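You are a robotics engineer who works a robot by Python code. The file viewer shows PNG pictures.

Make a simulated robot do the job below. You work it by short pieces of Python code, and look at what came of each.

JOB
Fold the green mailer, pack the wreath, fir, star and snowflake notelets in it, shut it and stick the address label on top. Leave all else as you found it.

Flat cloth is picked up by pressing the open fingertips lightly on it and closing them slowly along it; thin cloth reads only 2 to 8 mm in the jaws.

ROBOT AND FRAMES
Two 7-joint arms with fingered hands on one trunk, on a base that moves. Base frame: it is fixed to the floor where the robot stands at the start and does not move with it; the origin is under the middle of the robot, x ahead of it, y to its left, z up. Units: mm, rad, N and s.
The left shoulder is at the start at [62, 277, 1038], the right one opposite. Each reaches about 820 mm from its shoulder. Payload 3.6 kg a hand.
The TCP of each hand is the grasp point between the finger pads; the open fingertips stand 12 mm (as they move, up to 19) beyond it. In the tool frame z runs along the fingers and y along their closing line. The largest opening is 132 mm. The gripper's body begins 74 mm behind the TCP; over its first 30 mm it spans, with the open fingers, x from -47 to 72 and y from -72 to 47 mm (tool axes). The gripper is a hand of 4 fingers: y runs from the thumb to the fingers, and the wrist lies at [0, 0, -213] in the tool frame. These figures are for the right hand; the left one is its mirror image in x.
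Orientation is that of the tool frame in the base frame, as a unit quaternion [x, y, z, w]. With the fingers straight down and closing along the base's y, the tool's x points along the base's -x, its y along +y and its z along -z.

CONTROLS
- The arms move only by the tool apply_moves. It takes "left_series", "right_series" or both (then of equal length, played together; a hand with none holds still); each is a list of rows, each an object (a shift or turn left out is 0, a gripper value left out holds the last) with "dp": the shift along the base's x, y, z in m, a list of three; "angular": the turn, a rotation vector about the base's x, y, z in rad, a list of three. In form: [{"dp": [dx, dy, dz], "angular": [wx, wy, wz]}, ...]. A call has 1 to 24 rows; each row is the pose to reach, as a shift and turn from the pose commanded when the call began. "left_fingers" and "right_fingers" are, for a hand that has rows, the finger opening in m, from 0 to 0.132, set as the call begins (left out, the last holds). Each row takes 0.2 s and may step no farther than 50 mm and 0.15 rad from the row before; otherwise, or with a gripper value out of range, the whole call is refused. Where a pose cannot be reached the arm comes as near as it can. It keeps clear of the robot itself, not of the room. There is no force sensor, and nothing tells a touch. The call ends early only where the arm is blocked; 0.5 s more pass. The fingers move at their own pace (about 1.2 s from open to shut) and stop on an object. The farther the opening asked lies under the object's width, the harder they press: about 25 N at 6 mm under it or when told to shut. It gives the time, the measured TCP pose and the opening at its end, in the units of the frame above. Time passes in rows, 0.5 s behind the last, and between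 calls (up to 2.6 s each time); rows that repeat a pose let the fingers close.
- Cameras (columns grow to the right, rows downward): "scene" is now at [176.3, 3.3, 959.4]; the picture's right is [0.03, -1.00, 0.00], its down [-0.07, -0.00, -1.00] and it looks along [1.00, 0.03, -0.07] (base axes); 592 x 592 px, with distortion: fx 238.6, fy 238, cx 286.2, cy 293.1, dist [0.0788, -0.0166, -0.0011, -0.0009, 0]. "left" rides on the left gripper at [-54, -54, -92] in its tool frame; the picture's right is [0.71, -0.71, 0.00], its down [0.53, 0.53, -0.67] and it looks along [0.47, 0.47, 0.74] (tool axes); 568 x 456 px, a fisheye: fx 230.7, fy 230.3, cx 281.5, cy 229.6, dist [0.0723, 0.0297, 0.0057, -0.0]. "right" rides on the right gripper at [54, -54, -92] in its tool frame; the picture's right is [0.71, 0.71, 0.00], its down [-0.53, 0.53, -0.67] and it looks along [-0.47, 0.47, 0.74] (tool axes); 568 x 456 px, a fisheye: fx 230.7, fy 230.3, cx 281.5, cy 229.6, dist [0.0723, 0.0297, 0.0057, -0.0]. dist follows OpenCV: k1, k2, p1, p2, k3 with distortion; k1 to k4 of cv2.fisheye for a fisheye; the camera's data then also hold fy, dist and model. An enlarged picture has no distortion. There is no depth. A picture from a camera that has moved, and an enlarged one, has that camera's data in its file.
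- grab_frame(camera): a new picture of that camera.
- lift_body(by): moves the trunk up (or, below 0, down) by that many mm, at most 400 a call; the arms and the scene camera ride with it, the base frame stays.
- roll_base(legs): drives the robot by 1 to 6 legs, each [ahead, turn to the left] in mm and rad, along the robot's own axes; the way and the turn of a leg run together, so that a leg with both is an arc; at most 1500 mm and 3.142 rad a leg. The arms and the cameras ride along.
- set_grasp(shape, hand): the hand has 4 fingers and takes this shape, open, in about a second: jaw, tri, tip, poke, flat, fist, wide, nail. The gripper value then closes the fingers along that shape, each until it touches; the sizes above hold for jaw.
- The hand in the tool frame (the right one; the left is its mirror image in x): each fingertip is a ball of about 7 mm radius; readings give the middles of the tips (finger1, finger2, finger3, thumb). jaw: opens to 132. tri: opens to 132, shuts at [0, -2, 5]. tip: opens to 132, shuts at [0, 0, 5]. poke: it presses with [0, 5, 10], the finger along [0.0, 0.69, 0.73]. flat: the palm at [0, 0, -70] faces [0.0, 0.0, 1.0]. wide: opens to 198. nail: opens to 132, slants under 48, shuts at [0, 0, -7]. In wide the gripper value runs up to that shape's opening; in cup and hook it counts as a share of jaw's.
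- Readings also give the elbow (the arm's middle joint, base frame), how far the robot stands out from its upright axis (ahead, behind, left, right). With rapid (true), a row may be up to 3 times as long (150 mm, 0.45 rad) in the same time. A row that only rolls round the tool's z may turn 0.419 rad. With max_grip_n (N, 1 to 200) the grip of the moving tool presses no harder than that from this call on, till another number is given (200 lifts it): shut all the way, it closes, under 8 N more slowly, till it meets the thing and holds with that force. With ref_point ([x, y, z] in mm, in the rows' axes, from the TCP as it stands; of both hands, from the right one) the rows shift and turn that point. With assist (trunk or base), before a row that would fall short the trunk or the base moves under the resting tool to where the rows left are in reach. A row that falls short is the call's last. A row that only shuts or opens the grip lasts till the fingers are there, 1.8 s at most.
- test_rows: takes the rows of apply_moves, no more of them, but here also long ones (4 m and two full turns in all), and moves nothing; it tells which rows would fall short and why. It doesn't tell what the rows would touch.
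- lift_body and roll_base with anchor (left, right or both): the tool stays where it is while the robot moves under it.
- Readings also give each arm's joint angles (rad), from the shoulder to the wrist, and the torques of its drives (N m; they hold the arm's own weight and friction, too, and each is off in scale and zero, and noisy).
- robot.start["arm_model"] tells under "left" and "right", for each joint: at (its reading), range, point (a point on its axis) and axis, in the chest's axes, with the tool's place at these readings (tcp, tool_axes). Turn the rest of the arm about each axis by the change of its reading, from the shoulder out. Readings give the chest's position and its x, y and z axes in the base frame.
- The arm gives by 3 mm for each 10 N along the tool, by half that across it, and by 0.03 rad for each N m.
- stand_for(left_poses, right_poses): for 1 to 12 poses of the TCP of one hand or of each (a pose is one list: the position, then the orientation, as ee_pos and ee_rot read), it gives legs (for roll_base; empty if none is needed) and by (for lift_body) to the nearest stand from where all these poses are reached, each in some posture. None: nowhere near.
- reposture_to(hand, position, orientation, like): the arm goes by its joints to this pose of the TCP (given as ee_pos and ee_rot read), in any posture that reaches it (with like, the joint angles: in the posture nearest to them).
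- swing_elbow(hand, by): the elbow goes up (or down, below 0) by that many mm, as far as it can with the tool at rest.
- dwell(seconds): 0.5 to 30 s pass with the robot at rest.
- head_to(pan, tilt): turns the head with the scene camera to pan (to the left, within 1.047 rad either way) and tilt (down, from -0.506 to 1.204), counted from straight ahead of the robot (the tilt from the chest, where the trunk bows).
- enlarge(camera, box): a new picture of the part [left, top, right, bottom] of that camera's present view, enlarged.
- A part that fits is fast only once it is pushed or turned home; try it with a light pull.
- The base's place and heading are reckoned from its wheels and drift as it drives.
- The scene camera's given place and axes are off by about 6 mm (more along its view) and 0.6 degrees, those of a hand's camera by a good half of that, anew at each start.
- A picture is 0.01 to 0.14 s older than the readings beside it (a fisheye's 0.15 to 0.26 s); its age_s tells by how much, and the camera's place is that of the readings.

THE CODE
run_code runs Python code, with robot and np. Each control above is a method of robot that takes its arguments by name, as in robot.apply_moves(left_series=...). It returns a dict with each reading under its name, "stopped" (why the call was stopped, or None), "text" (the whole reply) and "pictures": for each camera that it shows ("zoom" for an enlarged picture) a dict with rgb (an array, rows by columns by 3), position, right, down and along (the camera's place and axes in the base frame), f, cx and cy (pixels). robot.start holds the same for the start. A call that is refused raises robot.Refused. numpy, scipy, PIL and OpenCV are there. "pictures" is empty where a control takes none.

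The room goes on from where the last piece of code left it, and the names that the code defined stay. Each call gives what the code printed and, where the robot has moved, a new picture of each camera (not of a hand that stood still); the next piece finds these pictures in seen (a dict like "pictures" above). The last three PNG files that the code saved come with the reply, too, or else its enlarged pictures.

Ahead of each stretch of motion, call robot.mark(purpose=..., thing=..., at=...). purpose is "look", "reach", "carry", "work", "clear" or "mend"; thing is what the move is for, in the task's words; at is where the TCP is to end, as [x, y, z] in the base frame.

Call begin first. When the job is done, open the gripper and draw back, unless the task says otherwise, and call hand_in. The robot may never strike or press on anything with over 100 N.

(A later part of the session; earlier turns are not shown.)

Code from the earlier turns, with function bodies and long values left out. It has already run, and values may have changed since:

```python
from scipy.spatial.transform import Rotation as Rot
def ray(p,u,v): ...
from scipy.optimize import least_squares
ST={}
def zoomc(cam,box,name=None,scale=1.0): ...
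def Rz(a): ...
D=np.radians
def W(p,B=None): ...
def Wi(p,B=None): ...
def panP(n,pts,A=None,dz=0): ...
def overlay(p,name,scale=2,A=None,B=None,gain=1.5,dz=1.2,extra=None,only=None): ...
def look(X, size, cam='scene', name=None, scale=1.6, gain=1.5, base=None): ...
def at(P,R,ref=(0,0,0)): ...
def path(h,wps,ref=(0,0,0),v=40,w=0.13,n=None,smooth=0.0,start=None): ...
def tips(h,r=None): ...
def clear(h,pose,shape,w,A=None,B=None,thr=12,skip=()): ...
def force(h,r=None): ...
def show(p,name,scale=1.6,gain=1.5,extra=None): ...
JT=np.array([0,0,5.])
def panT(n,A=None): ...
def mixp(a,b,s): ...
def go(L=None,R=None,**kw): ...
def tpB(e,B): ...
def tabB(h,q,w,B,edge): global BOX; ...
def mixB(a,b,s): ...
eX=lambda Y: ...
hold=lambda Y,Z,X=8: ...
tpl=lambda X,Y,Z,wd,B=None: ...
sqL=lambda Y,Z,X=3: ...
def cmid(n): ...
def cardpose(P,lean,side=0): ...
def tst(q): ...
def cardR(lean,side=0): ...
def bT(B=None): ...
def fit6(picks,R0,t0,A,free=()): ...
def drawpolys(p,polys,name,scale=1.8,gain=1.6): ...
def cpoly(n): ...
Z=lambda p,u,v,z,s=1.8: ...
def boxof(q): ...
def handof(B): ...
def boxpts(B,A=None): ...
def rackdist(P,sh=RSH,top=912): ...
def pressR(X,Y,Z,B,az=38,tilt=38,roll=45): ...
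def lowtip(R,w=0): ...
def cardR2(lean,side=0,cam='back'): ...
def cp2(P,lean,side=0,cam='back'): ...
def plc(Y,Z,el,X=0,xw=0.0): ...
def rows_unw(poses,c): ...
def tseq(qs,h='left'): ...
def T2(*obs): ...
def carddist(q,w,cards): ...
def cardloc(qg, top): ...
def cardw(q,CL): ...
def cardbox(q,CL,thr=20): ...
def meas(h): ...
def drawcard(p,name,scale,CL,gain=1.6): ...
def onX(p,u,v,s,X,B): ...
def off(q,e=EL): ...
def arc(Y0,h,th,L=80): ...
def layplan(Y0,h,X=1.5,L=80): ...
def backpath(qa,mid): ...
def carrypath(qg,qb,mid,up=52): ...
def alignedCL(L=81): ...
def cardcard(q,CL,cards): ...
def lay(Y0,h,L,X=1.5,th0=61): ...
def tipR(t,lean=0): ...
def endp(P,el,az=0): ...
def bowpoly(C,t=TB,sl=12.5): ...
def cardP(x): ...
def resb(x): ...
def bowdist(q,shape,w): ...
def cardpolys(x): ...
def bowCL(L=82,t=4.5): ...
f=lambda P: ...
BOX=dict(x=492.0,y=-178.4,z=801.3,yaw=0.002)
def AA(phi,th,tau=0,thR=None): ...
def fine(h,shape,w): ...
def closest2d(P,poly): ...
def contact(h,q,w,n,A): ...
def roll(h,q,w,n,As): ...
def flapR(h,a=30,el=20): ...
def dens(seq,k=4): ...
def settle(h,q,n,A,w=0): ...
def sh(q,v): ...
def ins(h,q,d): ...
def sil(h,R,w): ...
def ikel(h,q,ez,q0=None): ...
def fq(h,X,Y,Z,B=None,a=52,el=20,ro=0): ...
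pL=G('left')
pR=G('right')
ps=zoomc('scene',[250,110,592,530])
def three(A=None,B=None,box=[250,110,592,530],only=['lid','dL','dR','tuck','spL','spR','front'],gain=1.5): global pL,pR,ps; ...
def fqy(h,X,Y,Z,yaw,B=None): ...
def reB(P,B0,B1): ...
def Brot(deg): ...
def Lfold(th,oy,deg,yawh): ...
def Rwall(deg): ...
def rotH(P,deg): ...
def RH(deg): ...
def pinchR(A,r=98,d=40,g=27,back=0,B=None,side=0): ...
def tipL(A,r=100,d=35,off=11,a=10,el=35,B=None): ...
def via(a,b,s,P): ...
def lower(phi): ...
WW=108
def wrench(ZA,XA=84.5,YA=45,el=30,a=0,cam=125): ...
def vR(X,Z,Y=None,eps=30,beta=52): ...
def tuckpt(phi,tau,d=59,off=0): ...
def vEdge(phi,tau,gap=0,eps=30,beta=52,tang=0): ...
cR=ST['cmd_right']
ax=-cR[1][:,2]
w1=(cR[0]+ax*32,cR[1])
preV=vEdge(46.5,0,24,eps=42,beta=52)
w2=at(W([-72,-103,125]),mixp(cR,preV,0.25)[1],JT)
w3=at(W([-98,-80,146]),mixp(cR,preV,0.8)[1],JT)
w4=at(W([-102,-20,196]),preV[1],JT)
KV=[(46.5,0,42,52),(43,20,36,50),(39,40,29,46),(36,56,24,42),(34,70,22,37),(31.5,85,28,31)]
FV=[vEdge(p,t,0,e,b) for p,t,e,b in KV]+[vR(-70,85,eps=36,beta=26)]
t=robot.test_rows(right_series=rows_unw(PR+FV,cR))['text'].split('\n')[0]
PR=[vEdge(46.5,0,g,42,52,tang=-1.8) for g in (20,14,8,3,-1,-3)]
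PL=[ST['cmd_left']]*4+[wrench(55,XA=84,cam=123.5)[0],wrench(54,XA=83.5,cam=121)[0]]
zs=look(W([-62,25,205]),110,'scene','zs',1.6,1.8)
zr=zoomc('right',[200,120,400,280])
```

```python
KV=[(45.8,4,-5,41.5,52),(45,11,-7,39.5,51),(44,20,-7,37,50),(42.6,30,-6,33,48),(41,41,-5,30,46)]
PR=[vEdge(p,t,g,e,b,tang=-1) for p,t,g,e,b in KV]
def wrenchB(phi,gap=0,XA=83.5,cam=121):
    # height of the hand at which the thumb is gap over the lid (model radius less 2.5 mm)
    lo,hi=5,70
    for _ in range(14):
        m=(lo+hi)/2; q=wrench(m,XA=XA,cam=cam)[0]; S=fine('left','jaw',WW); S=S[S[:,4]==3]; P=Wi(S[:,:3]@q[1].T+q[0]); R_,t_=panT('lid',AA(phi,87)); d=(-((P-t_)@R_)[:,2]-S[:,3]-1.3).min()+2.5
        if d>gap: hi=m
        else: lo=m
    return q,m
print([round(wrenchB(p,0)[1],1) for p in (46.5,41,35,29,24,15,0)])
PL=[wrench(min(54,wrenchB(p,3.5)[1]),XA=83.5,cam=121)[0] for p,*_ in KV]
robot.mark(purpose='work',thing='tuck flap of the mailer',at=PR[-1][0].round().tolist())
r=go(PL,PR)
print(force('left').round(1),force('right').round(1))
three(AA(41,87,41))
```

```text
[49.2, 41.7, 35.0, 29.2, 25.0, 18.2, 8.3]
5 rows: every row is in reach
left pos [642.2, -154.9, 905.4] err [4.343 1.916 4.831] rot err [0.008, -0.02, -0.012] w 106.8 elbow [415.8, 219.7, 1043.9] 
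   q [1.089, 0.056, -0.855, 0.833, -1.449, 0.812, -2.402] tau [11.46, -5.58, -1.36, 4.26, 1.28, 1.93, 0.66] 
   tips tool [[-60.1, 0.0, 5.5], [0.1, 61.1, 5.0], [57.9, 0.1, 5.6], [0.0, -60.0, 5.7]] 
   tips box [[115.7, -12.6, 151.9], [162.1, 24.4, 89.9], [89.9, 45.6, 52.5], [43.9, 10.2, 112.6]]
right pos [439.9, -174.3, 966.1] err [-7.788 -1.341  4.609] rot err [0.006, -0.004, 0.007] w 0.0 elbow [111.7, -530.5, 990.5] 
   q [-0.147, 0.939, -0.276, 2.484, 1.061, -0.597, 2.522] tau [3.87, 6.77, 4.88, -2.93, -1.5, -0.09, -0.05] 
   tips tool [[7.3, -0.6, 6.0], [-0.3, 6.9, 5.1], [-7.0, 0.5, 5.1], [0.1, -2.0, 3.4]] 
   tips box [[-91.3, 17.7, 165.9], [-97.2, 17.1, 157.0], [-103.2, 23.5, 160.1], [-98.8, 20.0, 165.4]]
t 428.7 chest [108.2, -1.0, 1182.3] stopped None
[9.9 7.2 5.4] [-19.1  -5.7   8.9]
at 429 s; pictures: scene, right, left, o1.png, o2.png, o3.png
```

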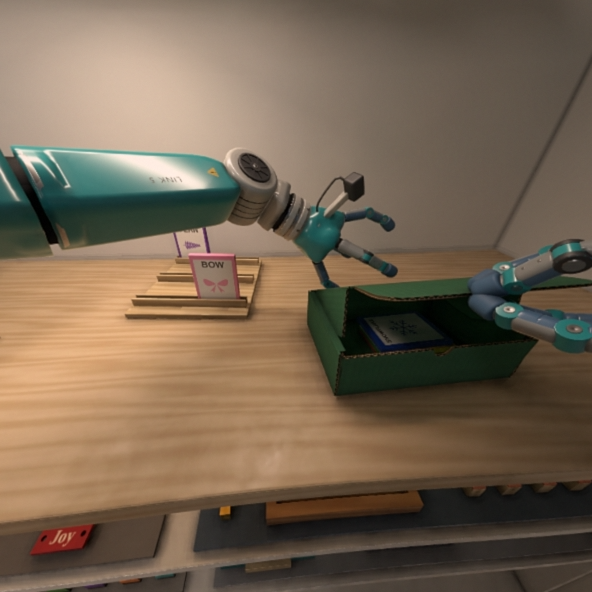

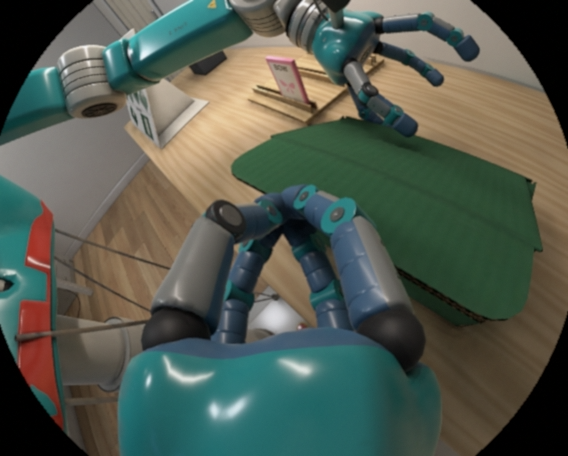

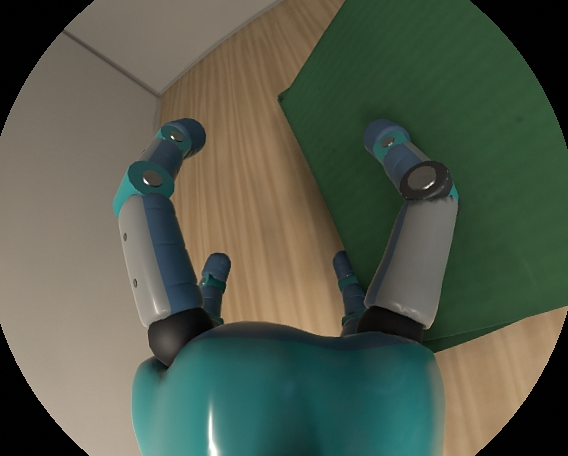

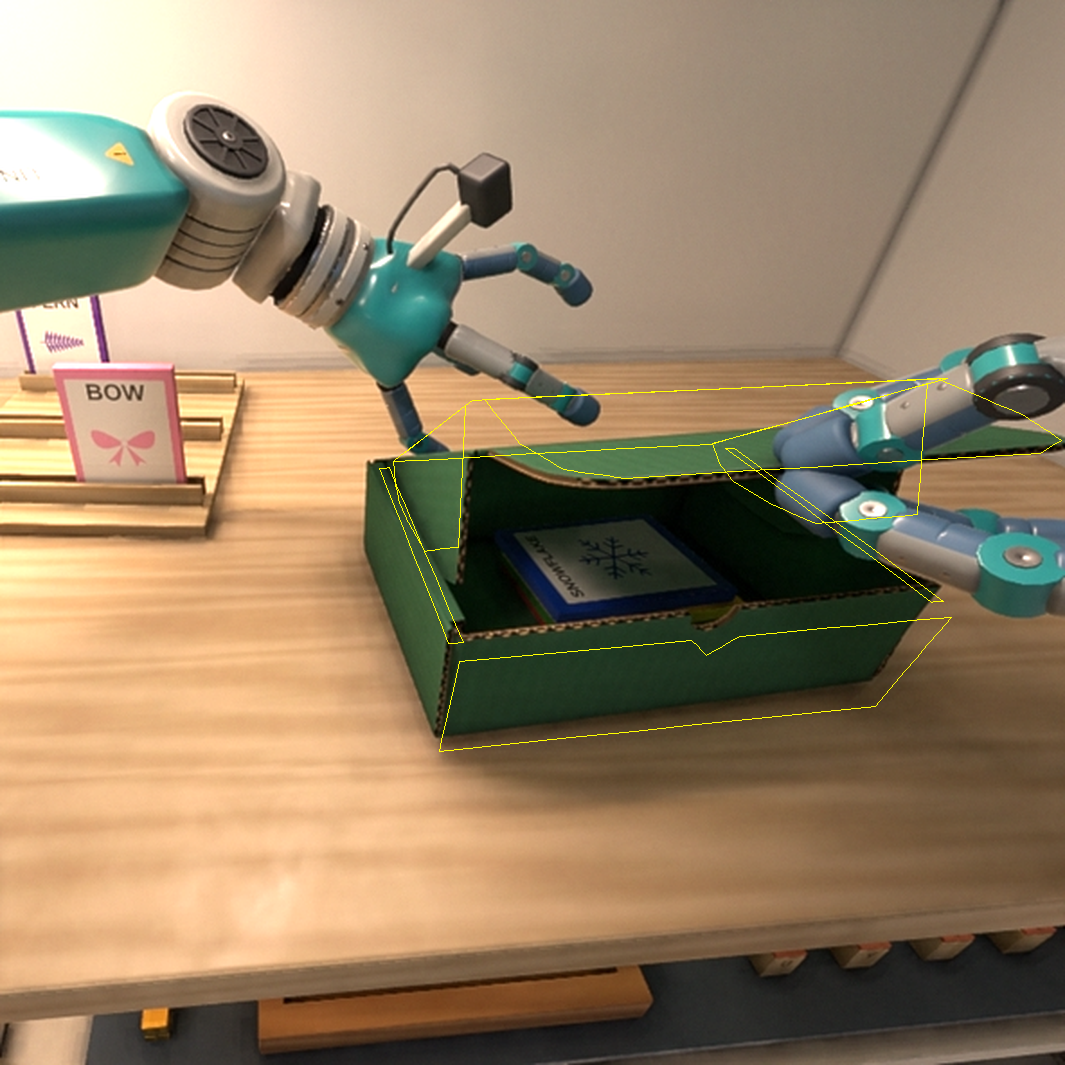

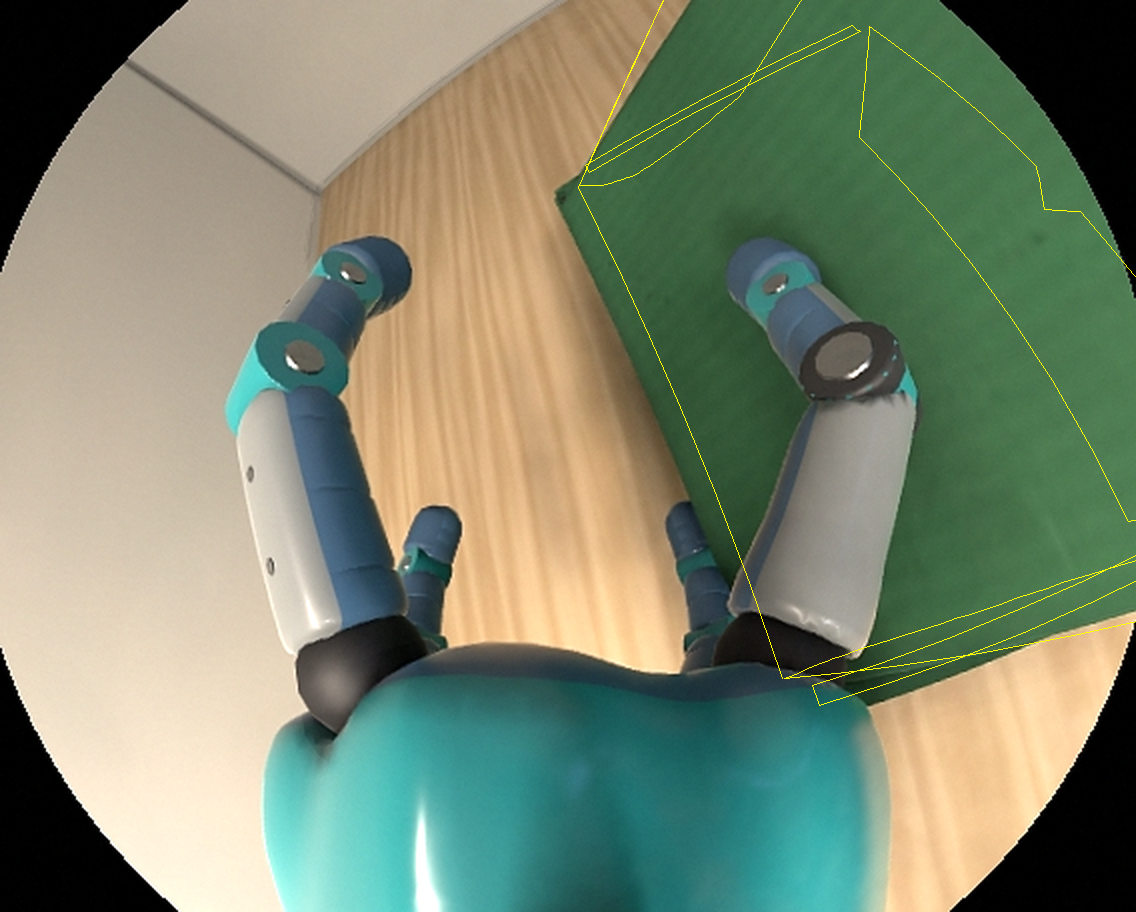

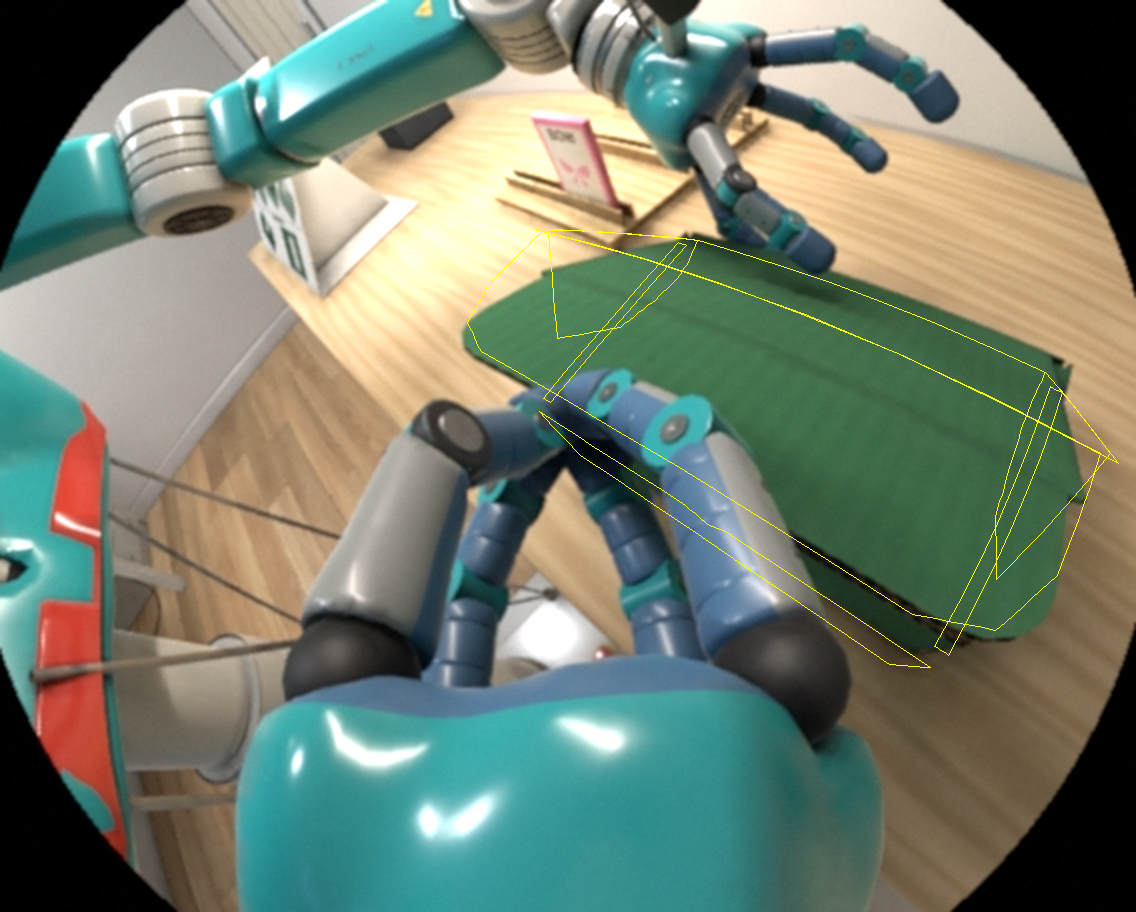

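```python
zs=zoomc('scene',[290,230,592,420]); show(zs,'zs',1.8,2.0)
zr=zoomc('right',[210,90,568,350]); show(zr,'zr',1.8,1.8)
print(zs['rgb'].shape,zr['rgb'].shape)
```

```text
(592, 592, 3) (568, 568, 3)
at 429 s; pictures: zs.png, zr.png
```

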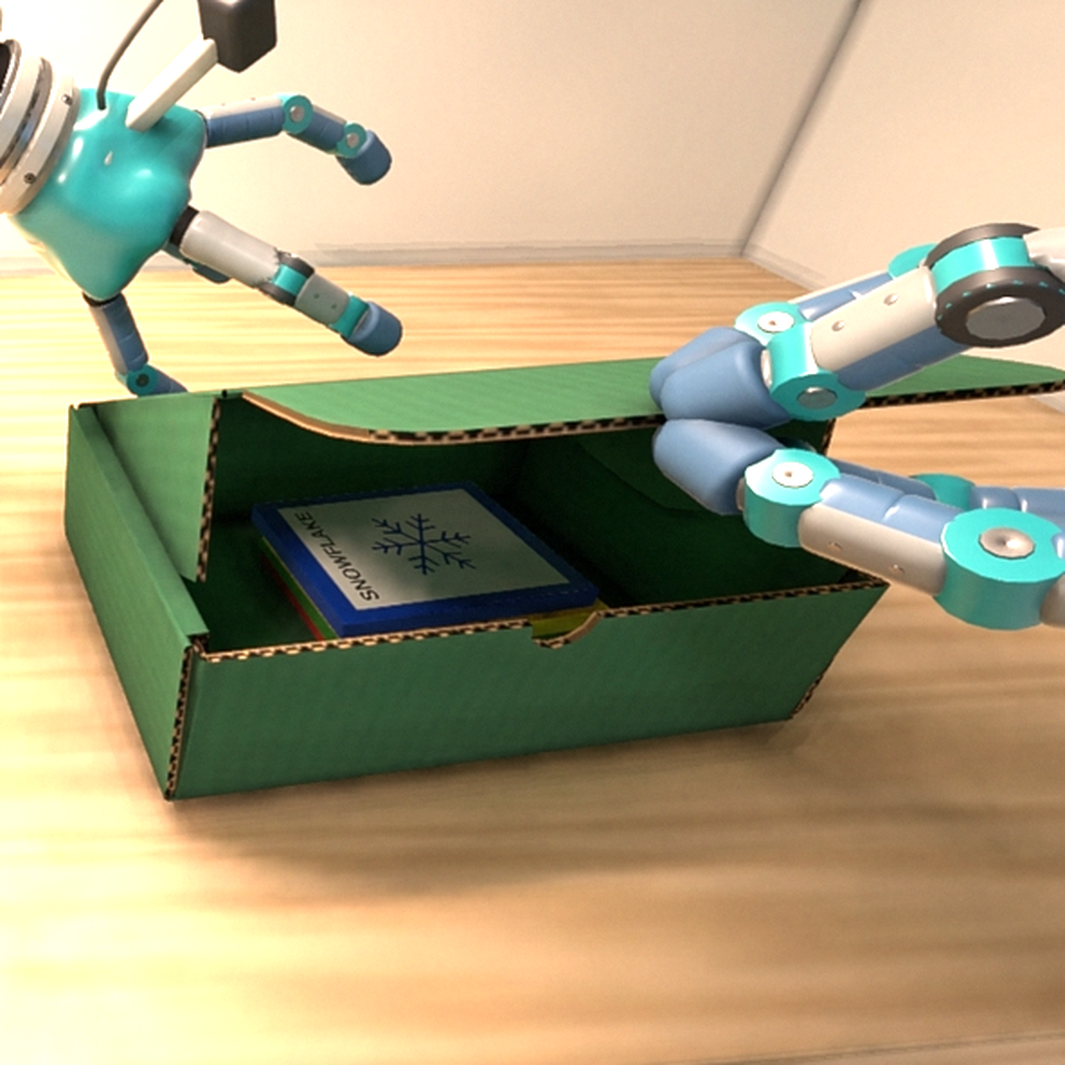

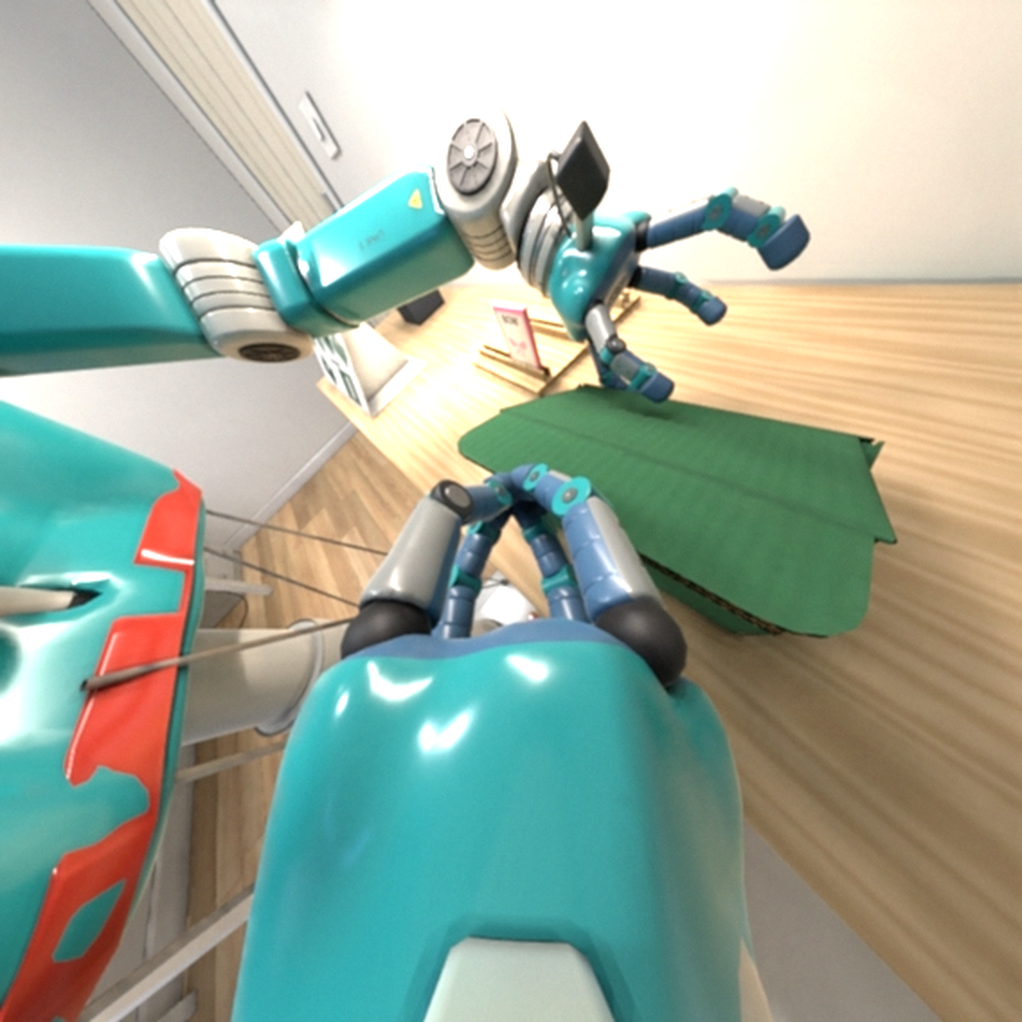

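```python
def fitP(picks,B,A,free,pitch=True,prior={}):
    def mk(x):
        B2={k:B[k] for k in ('x','y','z','yaw')}; A2=dict(A); B2['x'],B2['y'],B2['yaw']=x[0],x[1],x[2]/100; pt=x[3] if pitch else 0
        for k,v in zip(free,x[4:]): A2[k]=v
        Rp=Rot.from_rotvec([0,D(pt),0]).as_matrix(); pv=np.array([73.3 if pt>0 else -73.3,0,-1.3]); t=Rz(B2['yaw'])@(pv-Rp@pv)
        B3=dict(B2,R=Rz(B2['yaw'])@Rp,x=B2['x']+t[0],y=B2['y']+t[1],z=801.3+t[2]); B2['z']=801.3; return B2,B3,A2
    def res(x):
        B2,B3,A2=mk(x); r=[]
        for p,u,v,s,n,xy,d in picks:
            X=W(panP(n,[xy],A2,d),B3)[0]; o,dr=ray(p,(u+.5)/s-.5,(v+.5)/s-.5); r+=list((X-o)-dr*((X-o)@dr))
        return np.array(r+[x[3]*(0.0 if pitch else 1)]+[(A2[k]-A[k])*w for k,w in prior.items()])
    s=least_squares(res,[B['x'],B['y'],B['yaw']*100,1.0]+[A[k] for k in free]); B2,B3,A2=mk(s.x)
    print({k:round(float(v),3) for k,v in B2.items()},'pitch',round(s.x[3],1),{k:round(A2[k],1) for k in free},'phi',round(180-A2['back']-A2['lid'],1),np.linalg.norm(s.fun[:3*len(picks)].reshape(-1,3),axis=1).round(1)); return B2,B3,A2
picks=[(zs,203,658,1.8,'front',(-135.7,110.5),0),(zs,560,643,1.8,'front',(-125,0),0),(zs,886,582,1.8,'front',(-135.7,-110.5),0),(zs,174,797,1.8,'base',(-72,113),0),(zs,792,717,1.8,'base',(-72,-113),0),
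 (zs,225,394,1.8,'lid',(276,102.8),0),(zs,202,580,1.8,'dL',(249.5,158),0),(zs,374,437,1.8,'tuck',(335,74),0),(zs,76,406,1.8,'back',(137.4,110.5),0),(zs,67,538,1.8,'base',(72,113),0),
 (pR,543,273,2,'lid',(276,102.8),0),(pR,1087,501,2,'lid',(276,-102.8),0),(pR,687,236,2,'back',(137.4,110.5),0),(pR,1060,360,2,'back',(137.4,-110.5),0),(pL,560,201,2,'back',(137.4,-110.5),0),(pR,924,622,2,'tuck',(335,-74),0)]
B2,B3,A2=fitP(picks,BOX,AA(32,87,12),['lid','tuck','back','front'],prior={'back':0.5,'front':0.5})
for n,p,s in (('o1',zs,1.8),('o3',pR,2)): overlay(dict(p,rgb=p['rgb'].astype(float)),n,s,A=A2,B=B3,gain=1.7,only=['lid','dL','tuck','spL','front','back'],dz=0)
print(Wi(W(panP('tuck',[[276,20],[335,20]],A2),B3)).round(1),Wi(W(panP('lid',[[137.4,20]],A2),B3)).round(1))
```

```text
{'x': 544.255, 'y': -182.033, 'z': 801.3, 'yaw': 0.096} pitch 4.0 {'lid': np.float64(66.4), 'tuck': np.float64(14.3), 'back': np.float64(85.7), 'front': np.float64(86.0)} phi 27.8 [ 0.7  1.7  1.5  2.1  2.3  2.4  4.6 15.   1.8  1.3  1.9  4.   3.   1.1  3.   2.2]
[[-33.8  20.6 138. ]
 [-90.1  19.2 155.7]] [[83.8 23.7 64.8]]
at 429 s; pictures: o1.png, o3.png
```

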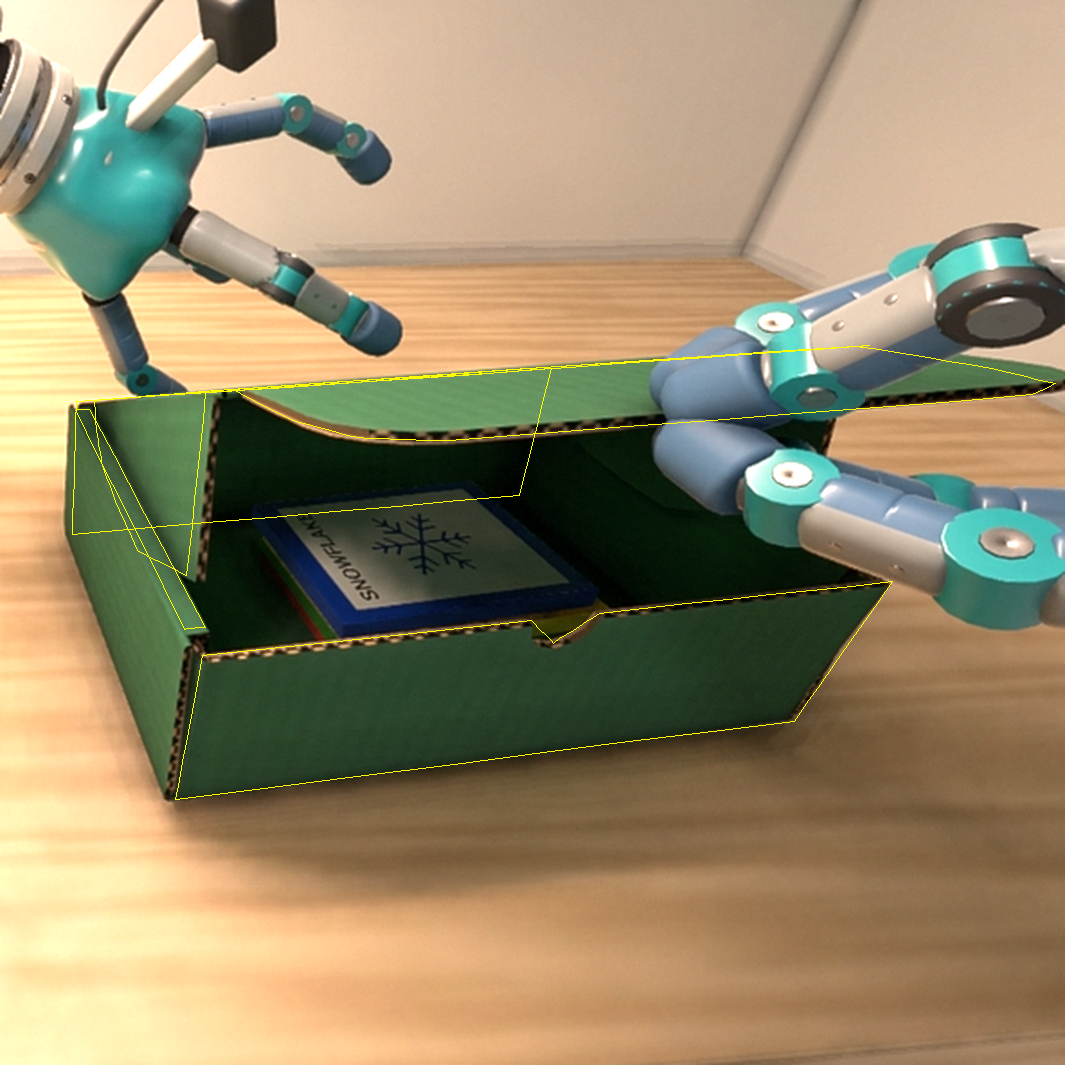

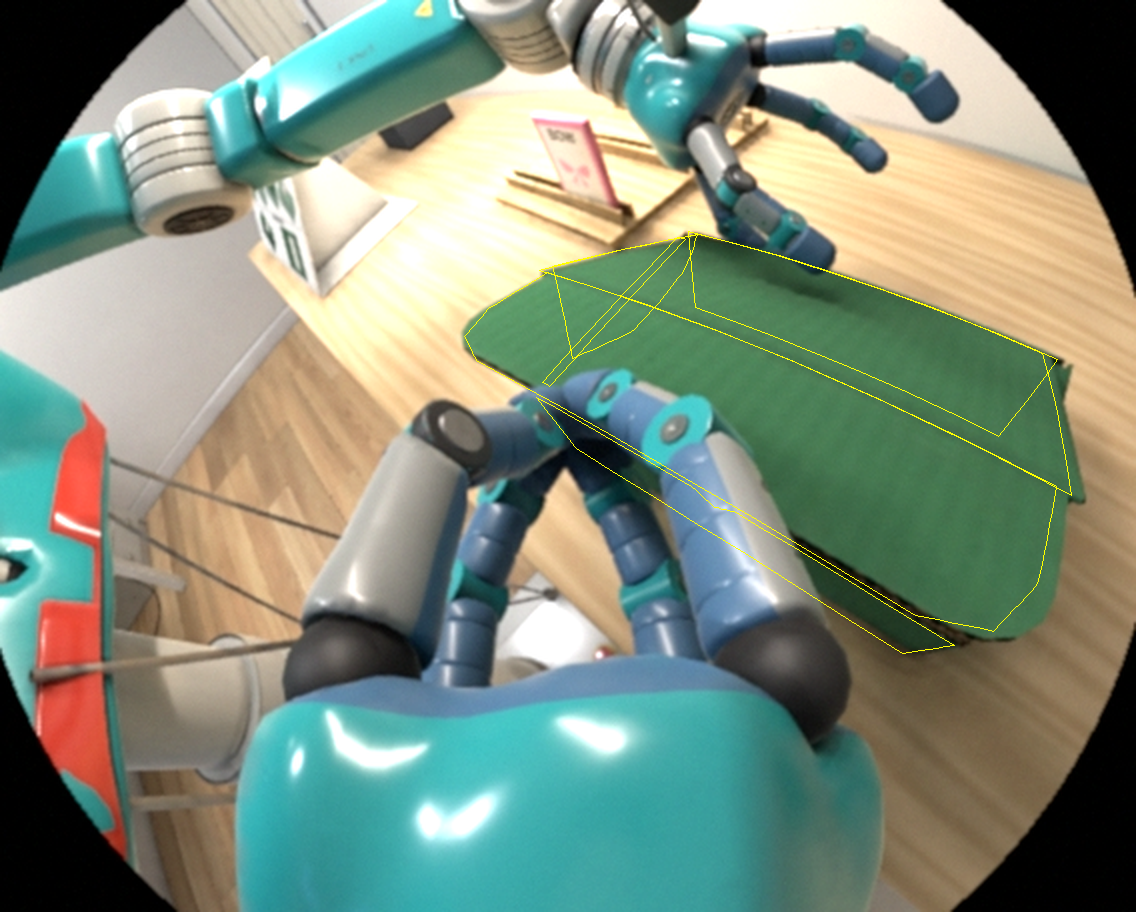

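```python
def vPol(rho,psi,eps,beta,hx=73):
    X=hx-rho*np.cos(D(psi)); Z_=65+rho*np.sin(D(psi)); o=4.7+4.2*np.sin(D(beta)); e=D(eps)
    return vR(X-o*np.cos(e),Z_+o*np.sin(e),eps=eps,beta=beta)
cL=ST['cmd_left']
KV=[(178,28.3,29.5,45.5),(176.5,26.8,28.5,45),(175,25,27,44),(174,22.8,26,43),(173.5,20.5,25,42)]
PR=[vPol(*k) for k in KV]; PL=[sh(cL,[-dx,0,dx*0.8]) for dx in (1.5,3,3,3,3)]
print(Wi([ST['cmd_right'][0]+ST['cmd_right'][1]@JT]).round(1),[Wi([q[0]+q[1]@JT])[0].round(1).tolist() for q in PR])
robot.mark(purpose='work',thing='tuck flap of the mailer',at=PR[-1][0].round().tolist())
r=go(PL,PR)
print(force('left').round(1),force('right').round(1))
three(AA(35,87,50),box=[290,230,592,420])
```

```text
[[-89.8  21.  158.5]] [[-90.4, 21.0, 153.2], [-91.3, 21.0, 148.2], [-92.4, 21.0, 142.4], [-94.2, 21.0, 135.7], [-96.3, 21.0, 128.9]]
5 rows: every row is in reach
left pos [637.0, -156.8, 905.6] err [2.136 0.225 2.631] rot err [0.007, -0.015, -0.009] w 107.9 elbow [413.2, 227.5, 1041.5] 
   q [1.082, 0.066, -0.866, 0.869, -1.459, 0.803, -2.368] tau [11.97, -2.99, -0.4, 3.75, 0.89, 1.09, 0.51] 
   tips tool [[-60.1, 0.0, 5.5], [0.1, 61.1, 5.0], [63.3, -0.4, 5.9], [0.0, -60.0, 5.7]] 
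   tips box [[110.7, -14.0, 152.1], [156.7, 23.0, 89.9], [82.6, 46.3, 48.2], [38.7, 8.6, 113.0]]
right pos [437.2, -173.7, 933.4] err [-3.617 -0.512  1.595] rot err [0.001, -0.0, 0.001] w 0.0 elbow [81.0, -506.9, 967.7] 
   q [-0.25, 0.834, -0.333, 2.447, 0.876, -0.52, 2.431] tau [2.75, 6.59, 4.19, 0.71, -0.23, 0.43, -0.12] 
   tips tool [[6.2, -0.7, 5.5], [0.8, 7.5, 5.7], [-7.0, 0.5, 5.1], [0.1, -2.0, 3.4]] 
   tips box [[-95.2, 18.2, 133.7], [-97.9, 16.9, 124.4], [-104.9, 24.2, 127.0], [-101.2, 20.7, 132.8]]
t 430.3 chest [111.2, -0.4, 1182.9] stopped None
[5.7 6.4 5. ] [-12.3  -5.4   3.8]
at 430 s; pictures: scene, right, left, o1.png, o2.png, o3.png
```

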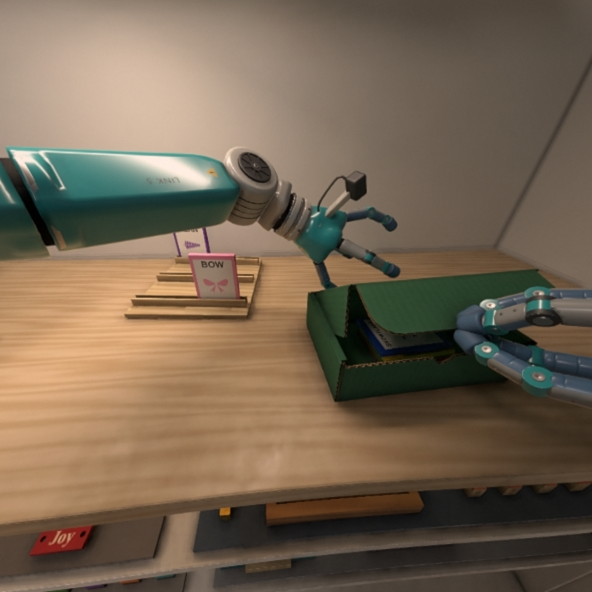

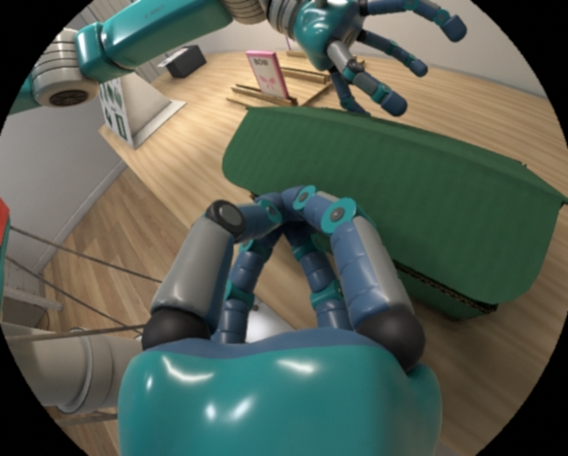

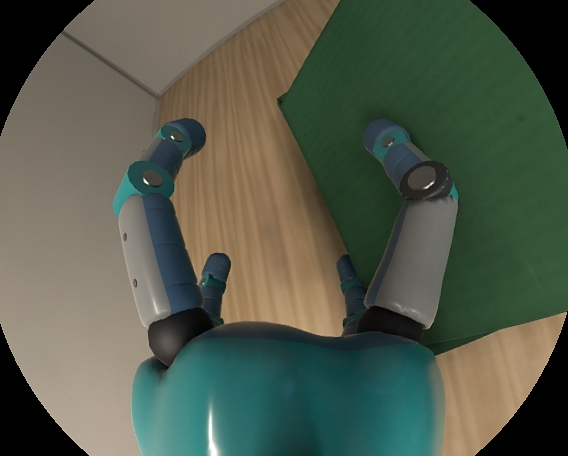

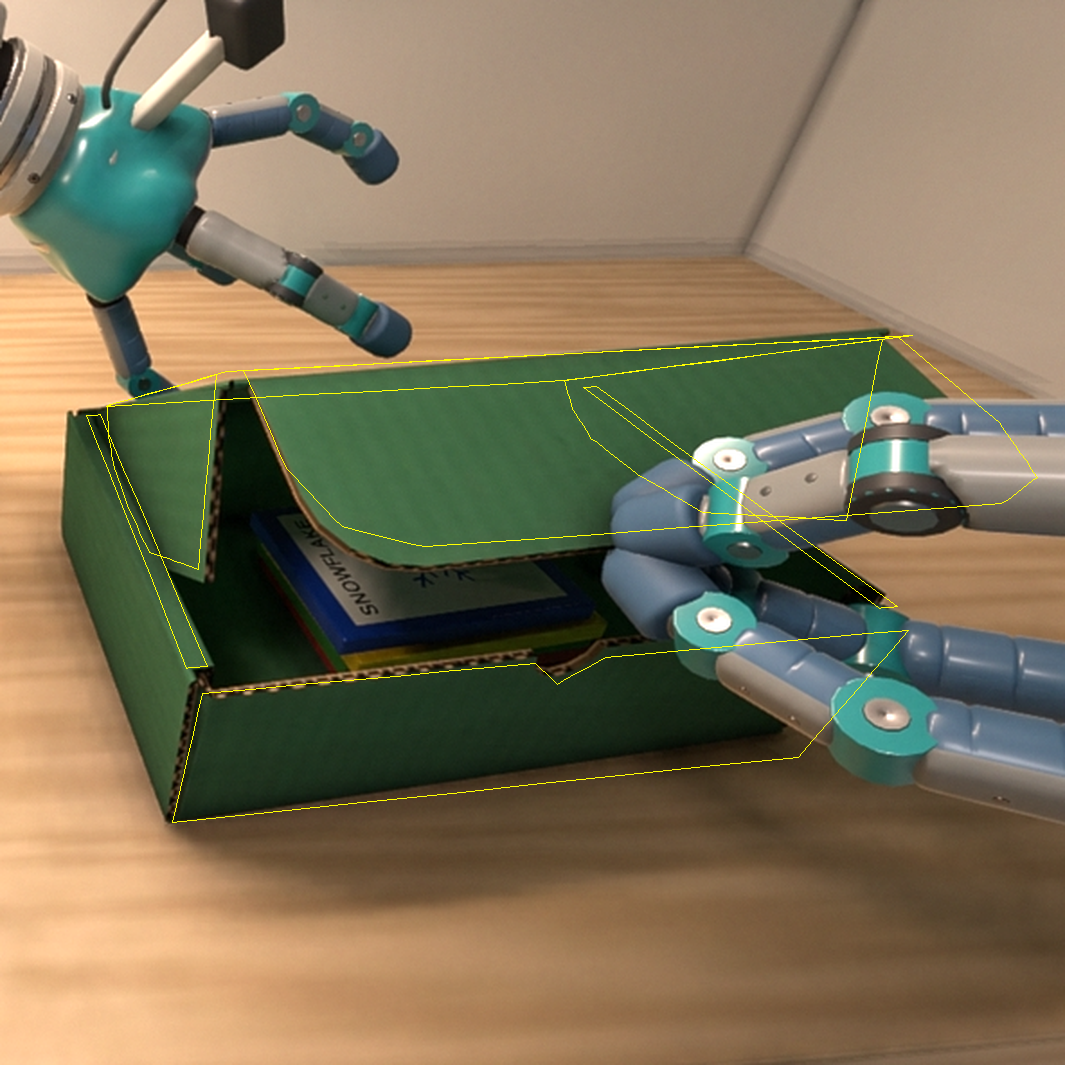

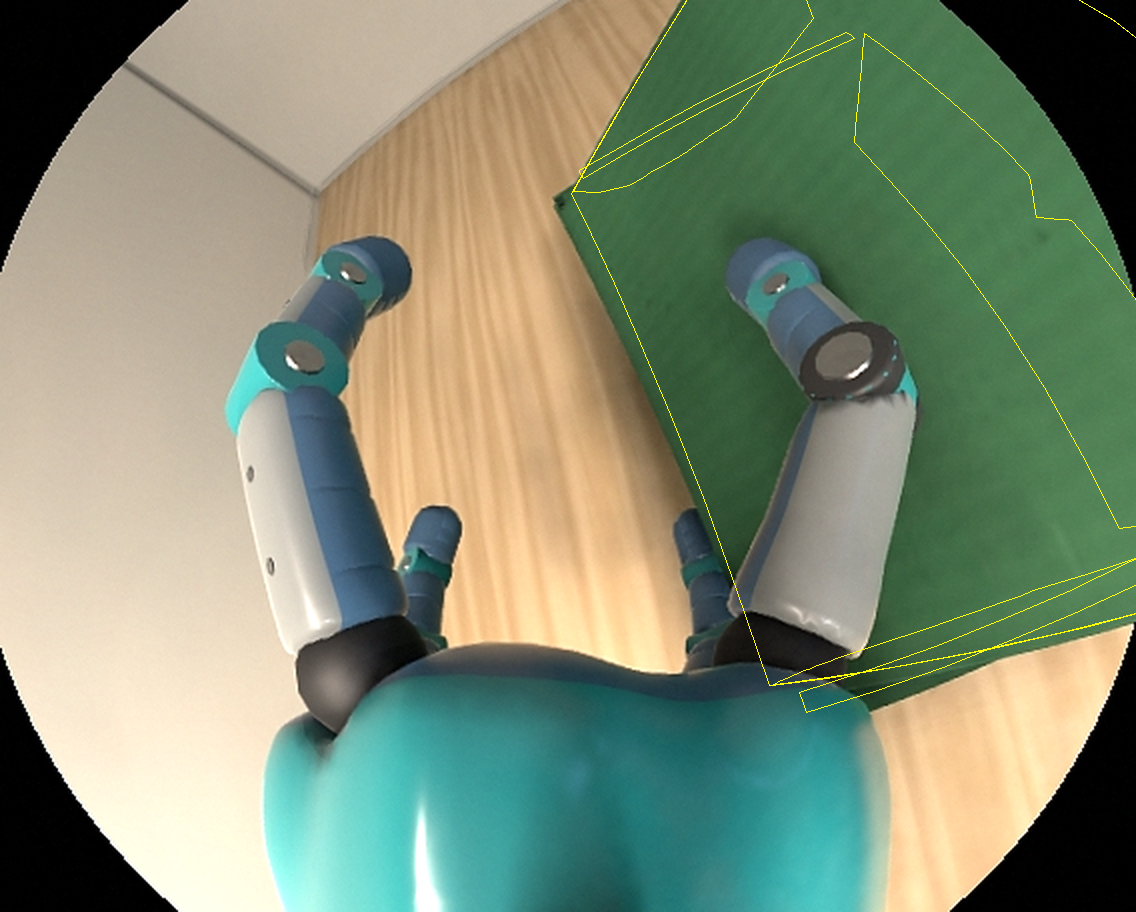

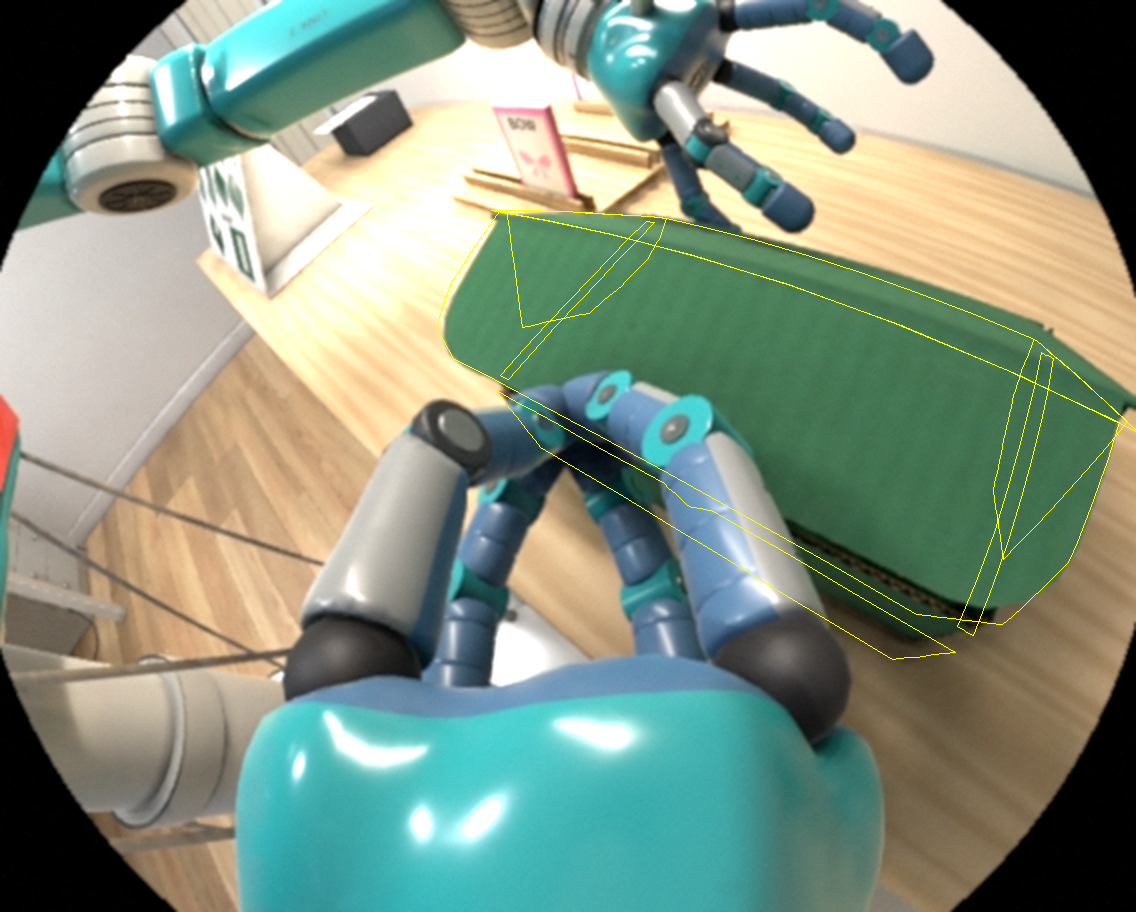

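```python
picks=[(ps,208,695,1.8,'front',(-135.7,110.5),0),(ps,566,670,1.8,'front',(-125,0),0),(ps,171,820,1.8,'base',(-72,113),0),(ps,782,730,1.8,'base',(-72,-113),0),
 (ps,231,383,1.8,'lid',(276,102.8),0),(ps,888,331,1.8,'lid',(276,-102.8),0),(ps,207,581,1.8,'dL',(249.5,158),0),(ps,75,412,1.8,'back',(137.4,110.5),0),(ps,64,538,1.8,'base',(72,113),0),
 (pR,492,213,2,'lid',(276,102.8),0),(pR,1045,326,2,'back',(137.4,-110.5),0),(pL,558,203,2,'back',(137.4,-110.5),0),(pR,505,389,2,'front',(-135.7,110.5),0),(ps,420,566,1.8,'tuck',(335,74),0),(pR,450,350,2,'tuck',(335,74),0)]
B2,B3,A2=fitP(picks,dict(BOX,yaw=0.11),AA(34,87,52),['lid','tuck','back','front'],prior={'back':0.5,'front':0.5})
for n,p,s in (('o1',ps,1.8),('o3',pR,2)): overlay(dict(p,rgb=p['rgb'].astype(float)),n,s,A=A2,B=B3,gain=1.7,only=['lid','dL','tuck','spL','front','back'],dz=0)
print(panP('tuck',[[276,20],[335,20]],A2).round(1),Wi(tips('right'),B2).round(1),Wi(tips('left'),B2).round(1),Wi([ST['cmd_right'][0]+ST['cmd_right'][1]@JT],B2).round(1))
```

```text
{'x': 546.081, 'y': -181.672, 'z': 801.3, 'yaw': 0.114} pitch 0.2 {'lid': np.float64(58.1), 'tuck': np.float64(48.2), 'back': np.float64(87.9), 'front': np.float64(87.2)} phi 34.0 [1.2 3.8 0.7 0.8 1.1 0.8 2.4 1.5 0.9 1.6 2.3 2.2 3.5 5.2 5.1]
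[[-40.5  20.  142.8]
 [-97.7  20.  128.3]] [[ -99.1   20.7  133.7]
 [-101.9   19.5  124.4]
 [-108.6   27.2  127. ]
 [-105.    23.5  132.8]] [[105.1 -20.5 152.1]
 [152.7  14.4  89.9]
 [ 79.7  41.   48.2]
 [ 34.2   5.2 113. ]] [[-100.1   23.6  128.9]]
at 430 s; pictures: o1.png, o3.png
```

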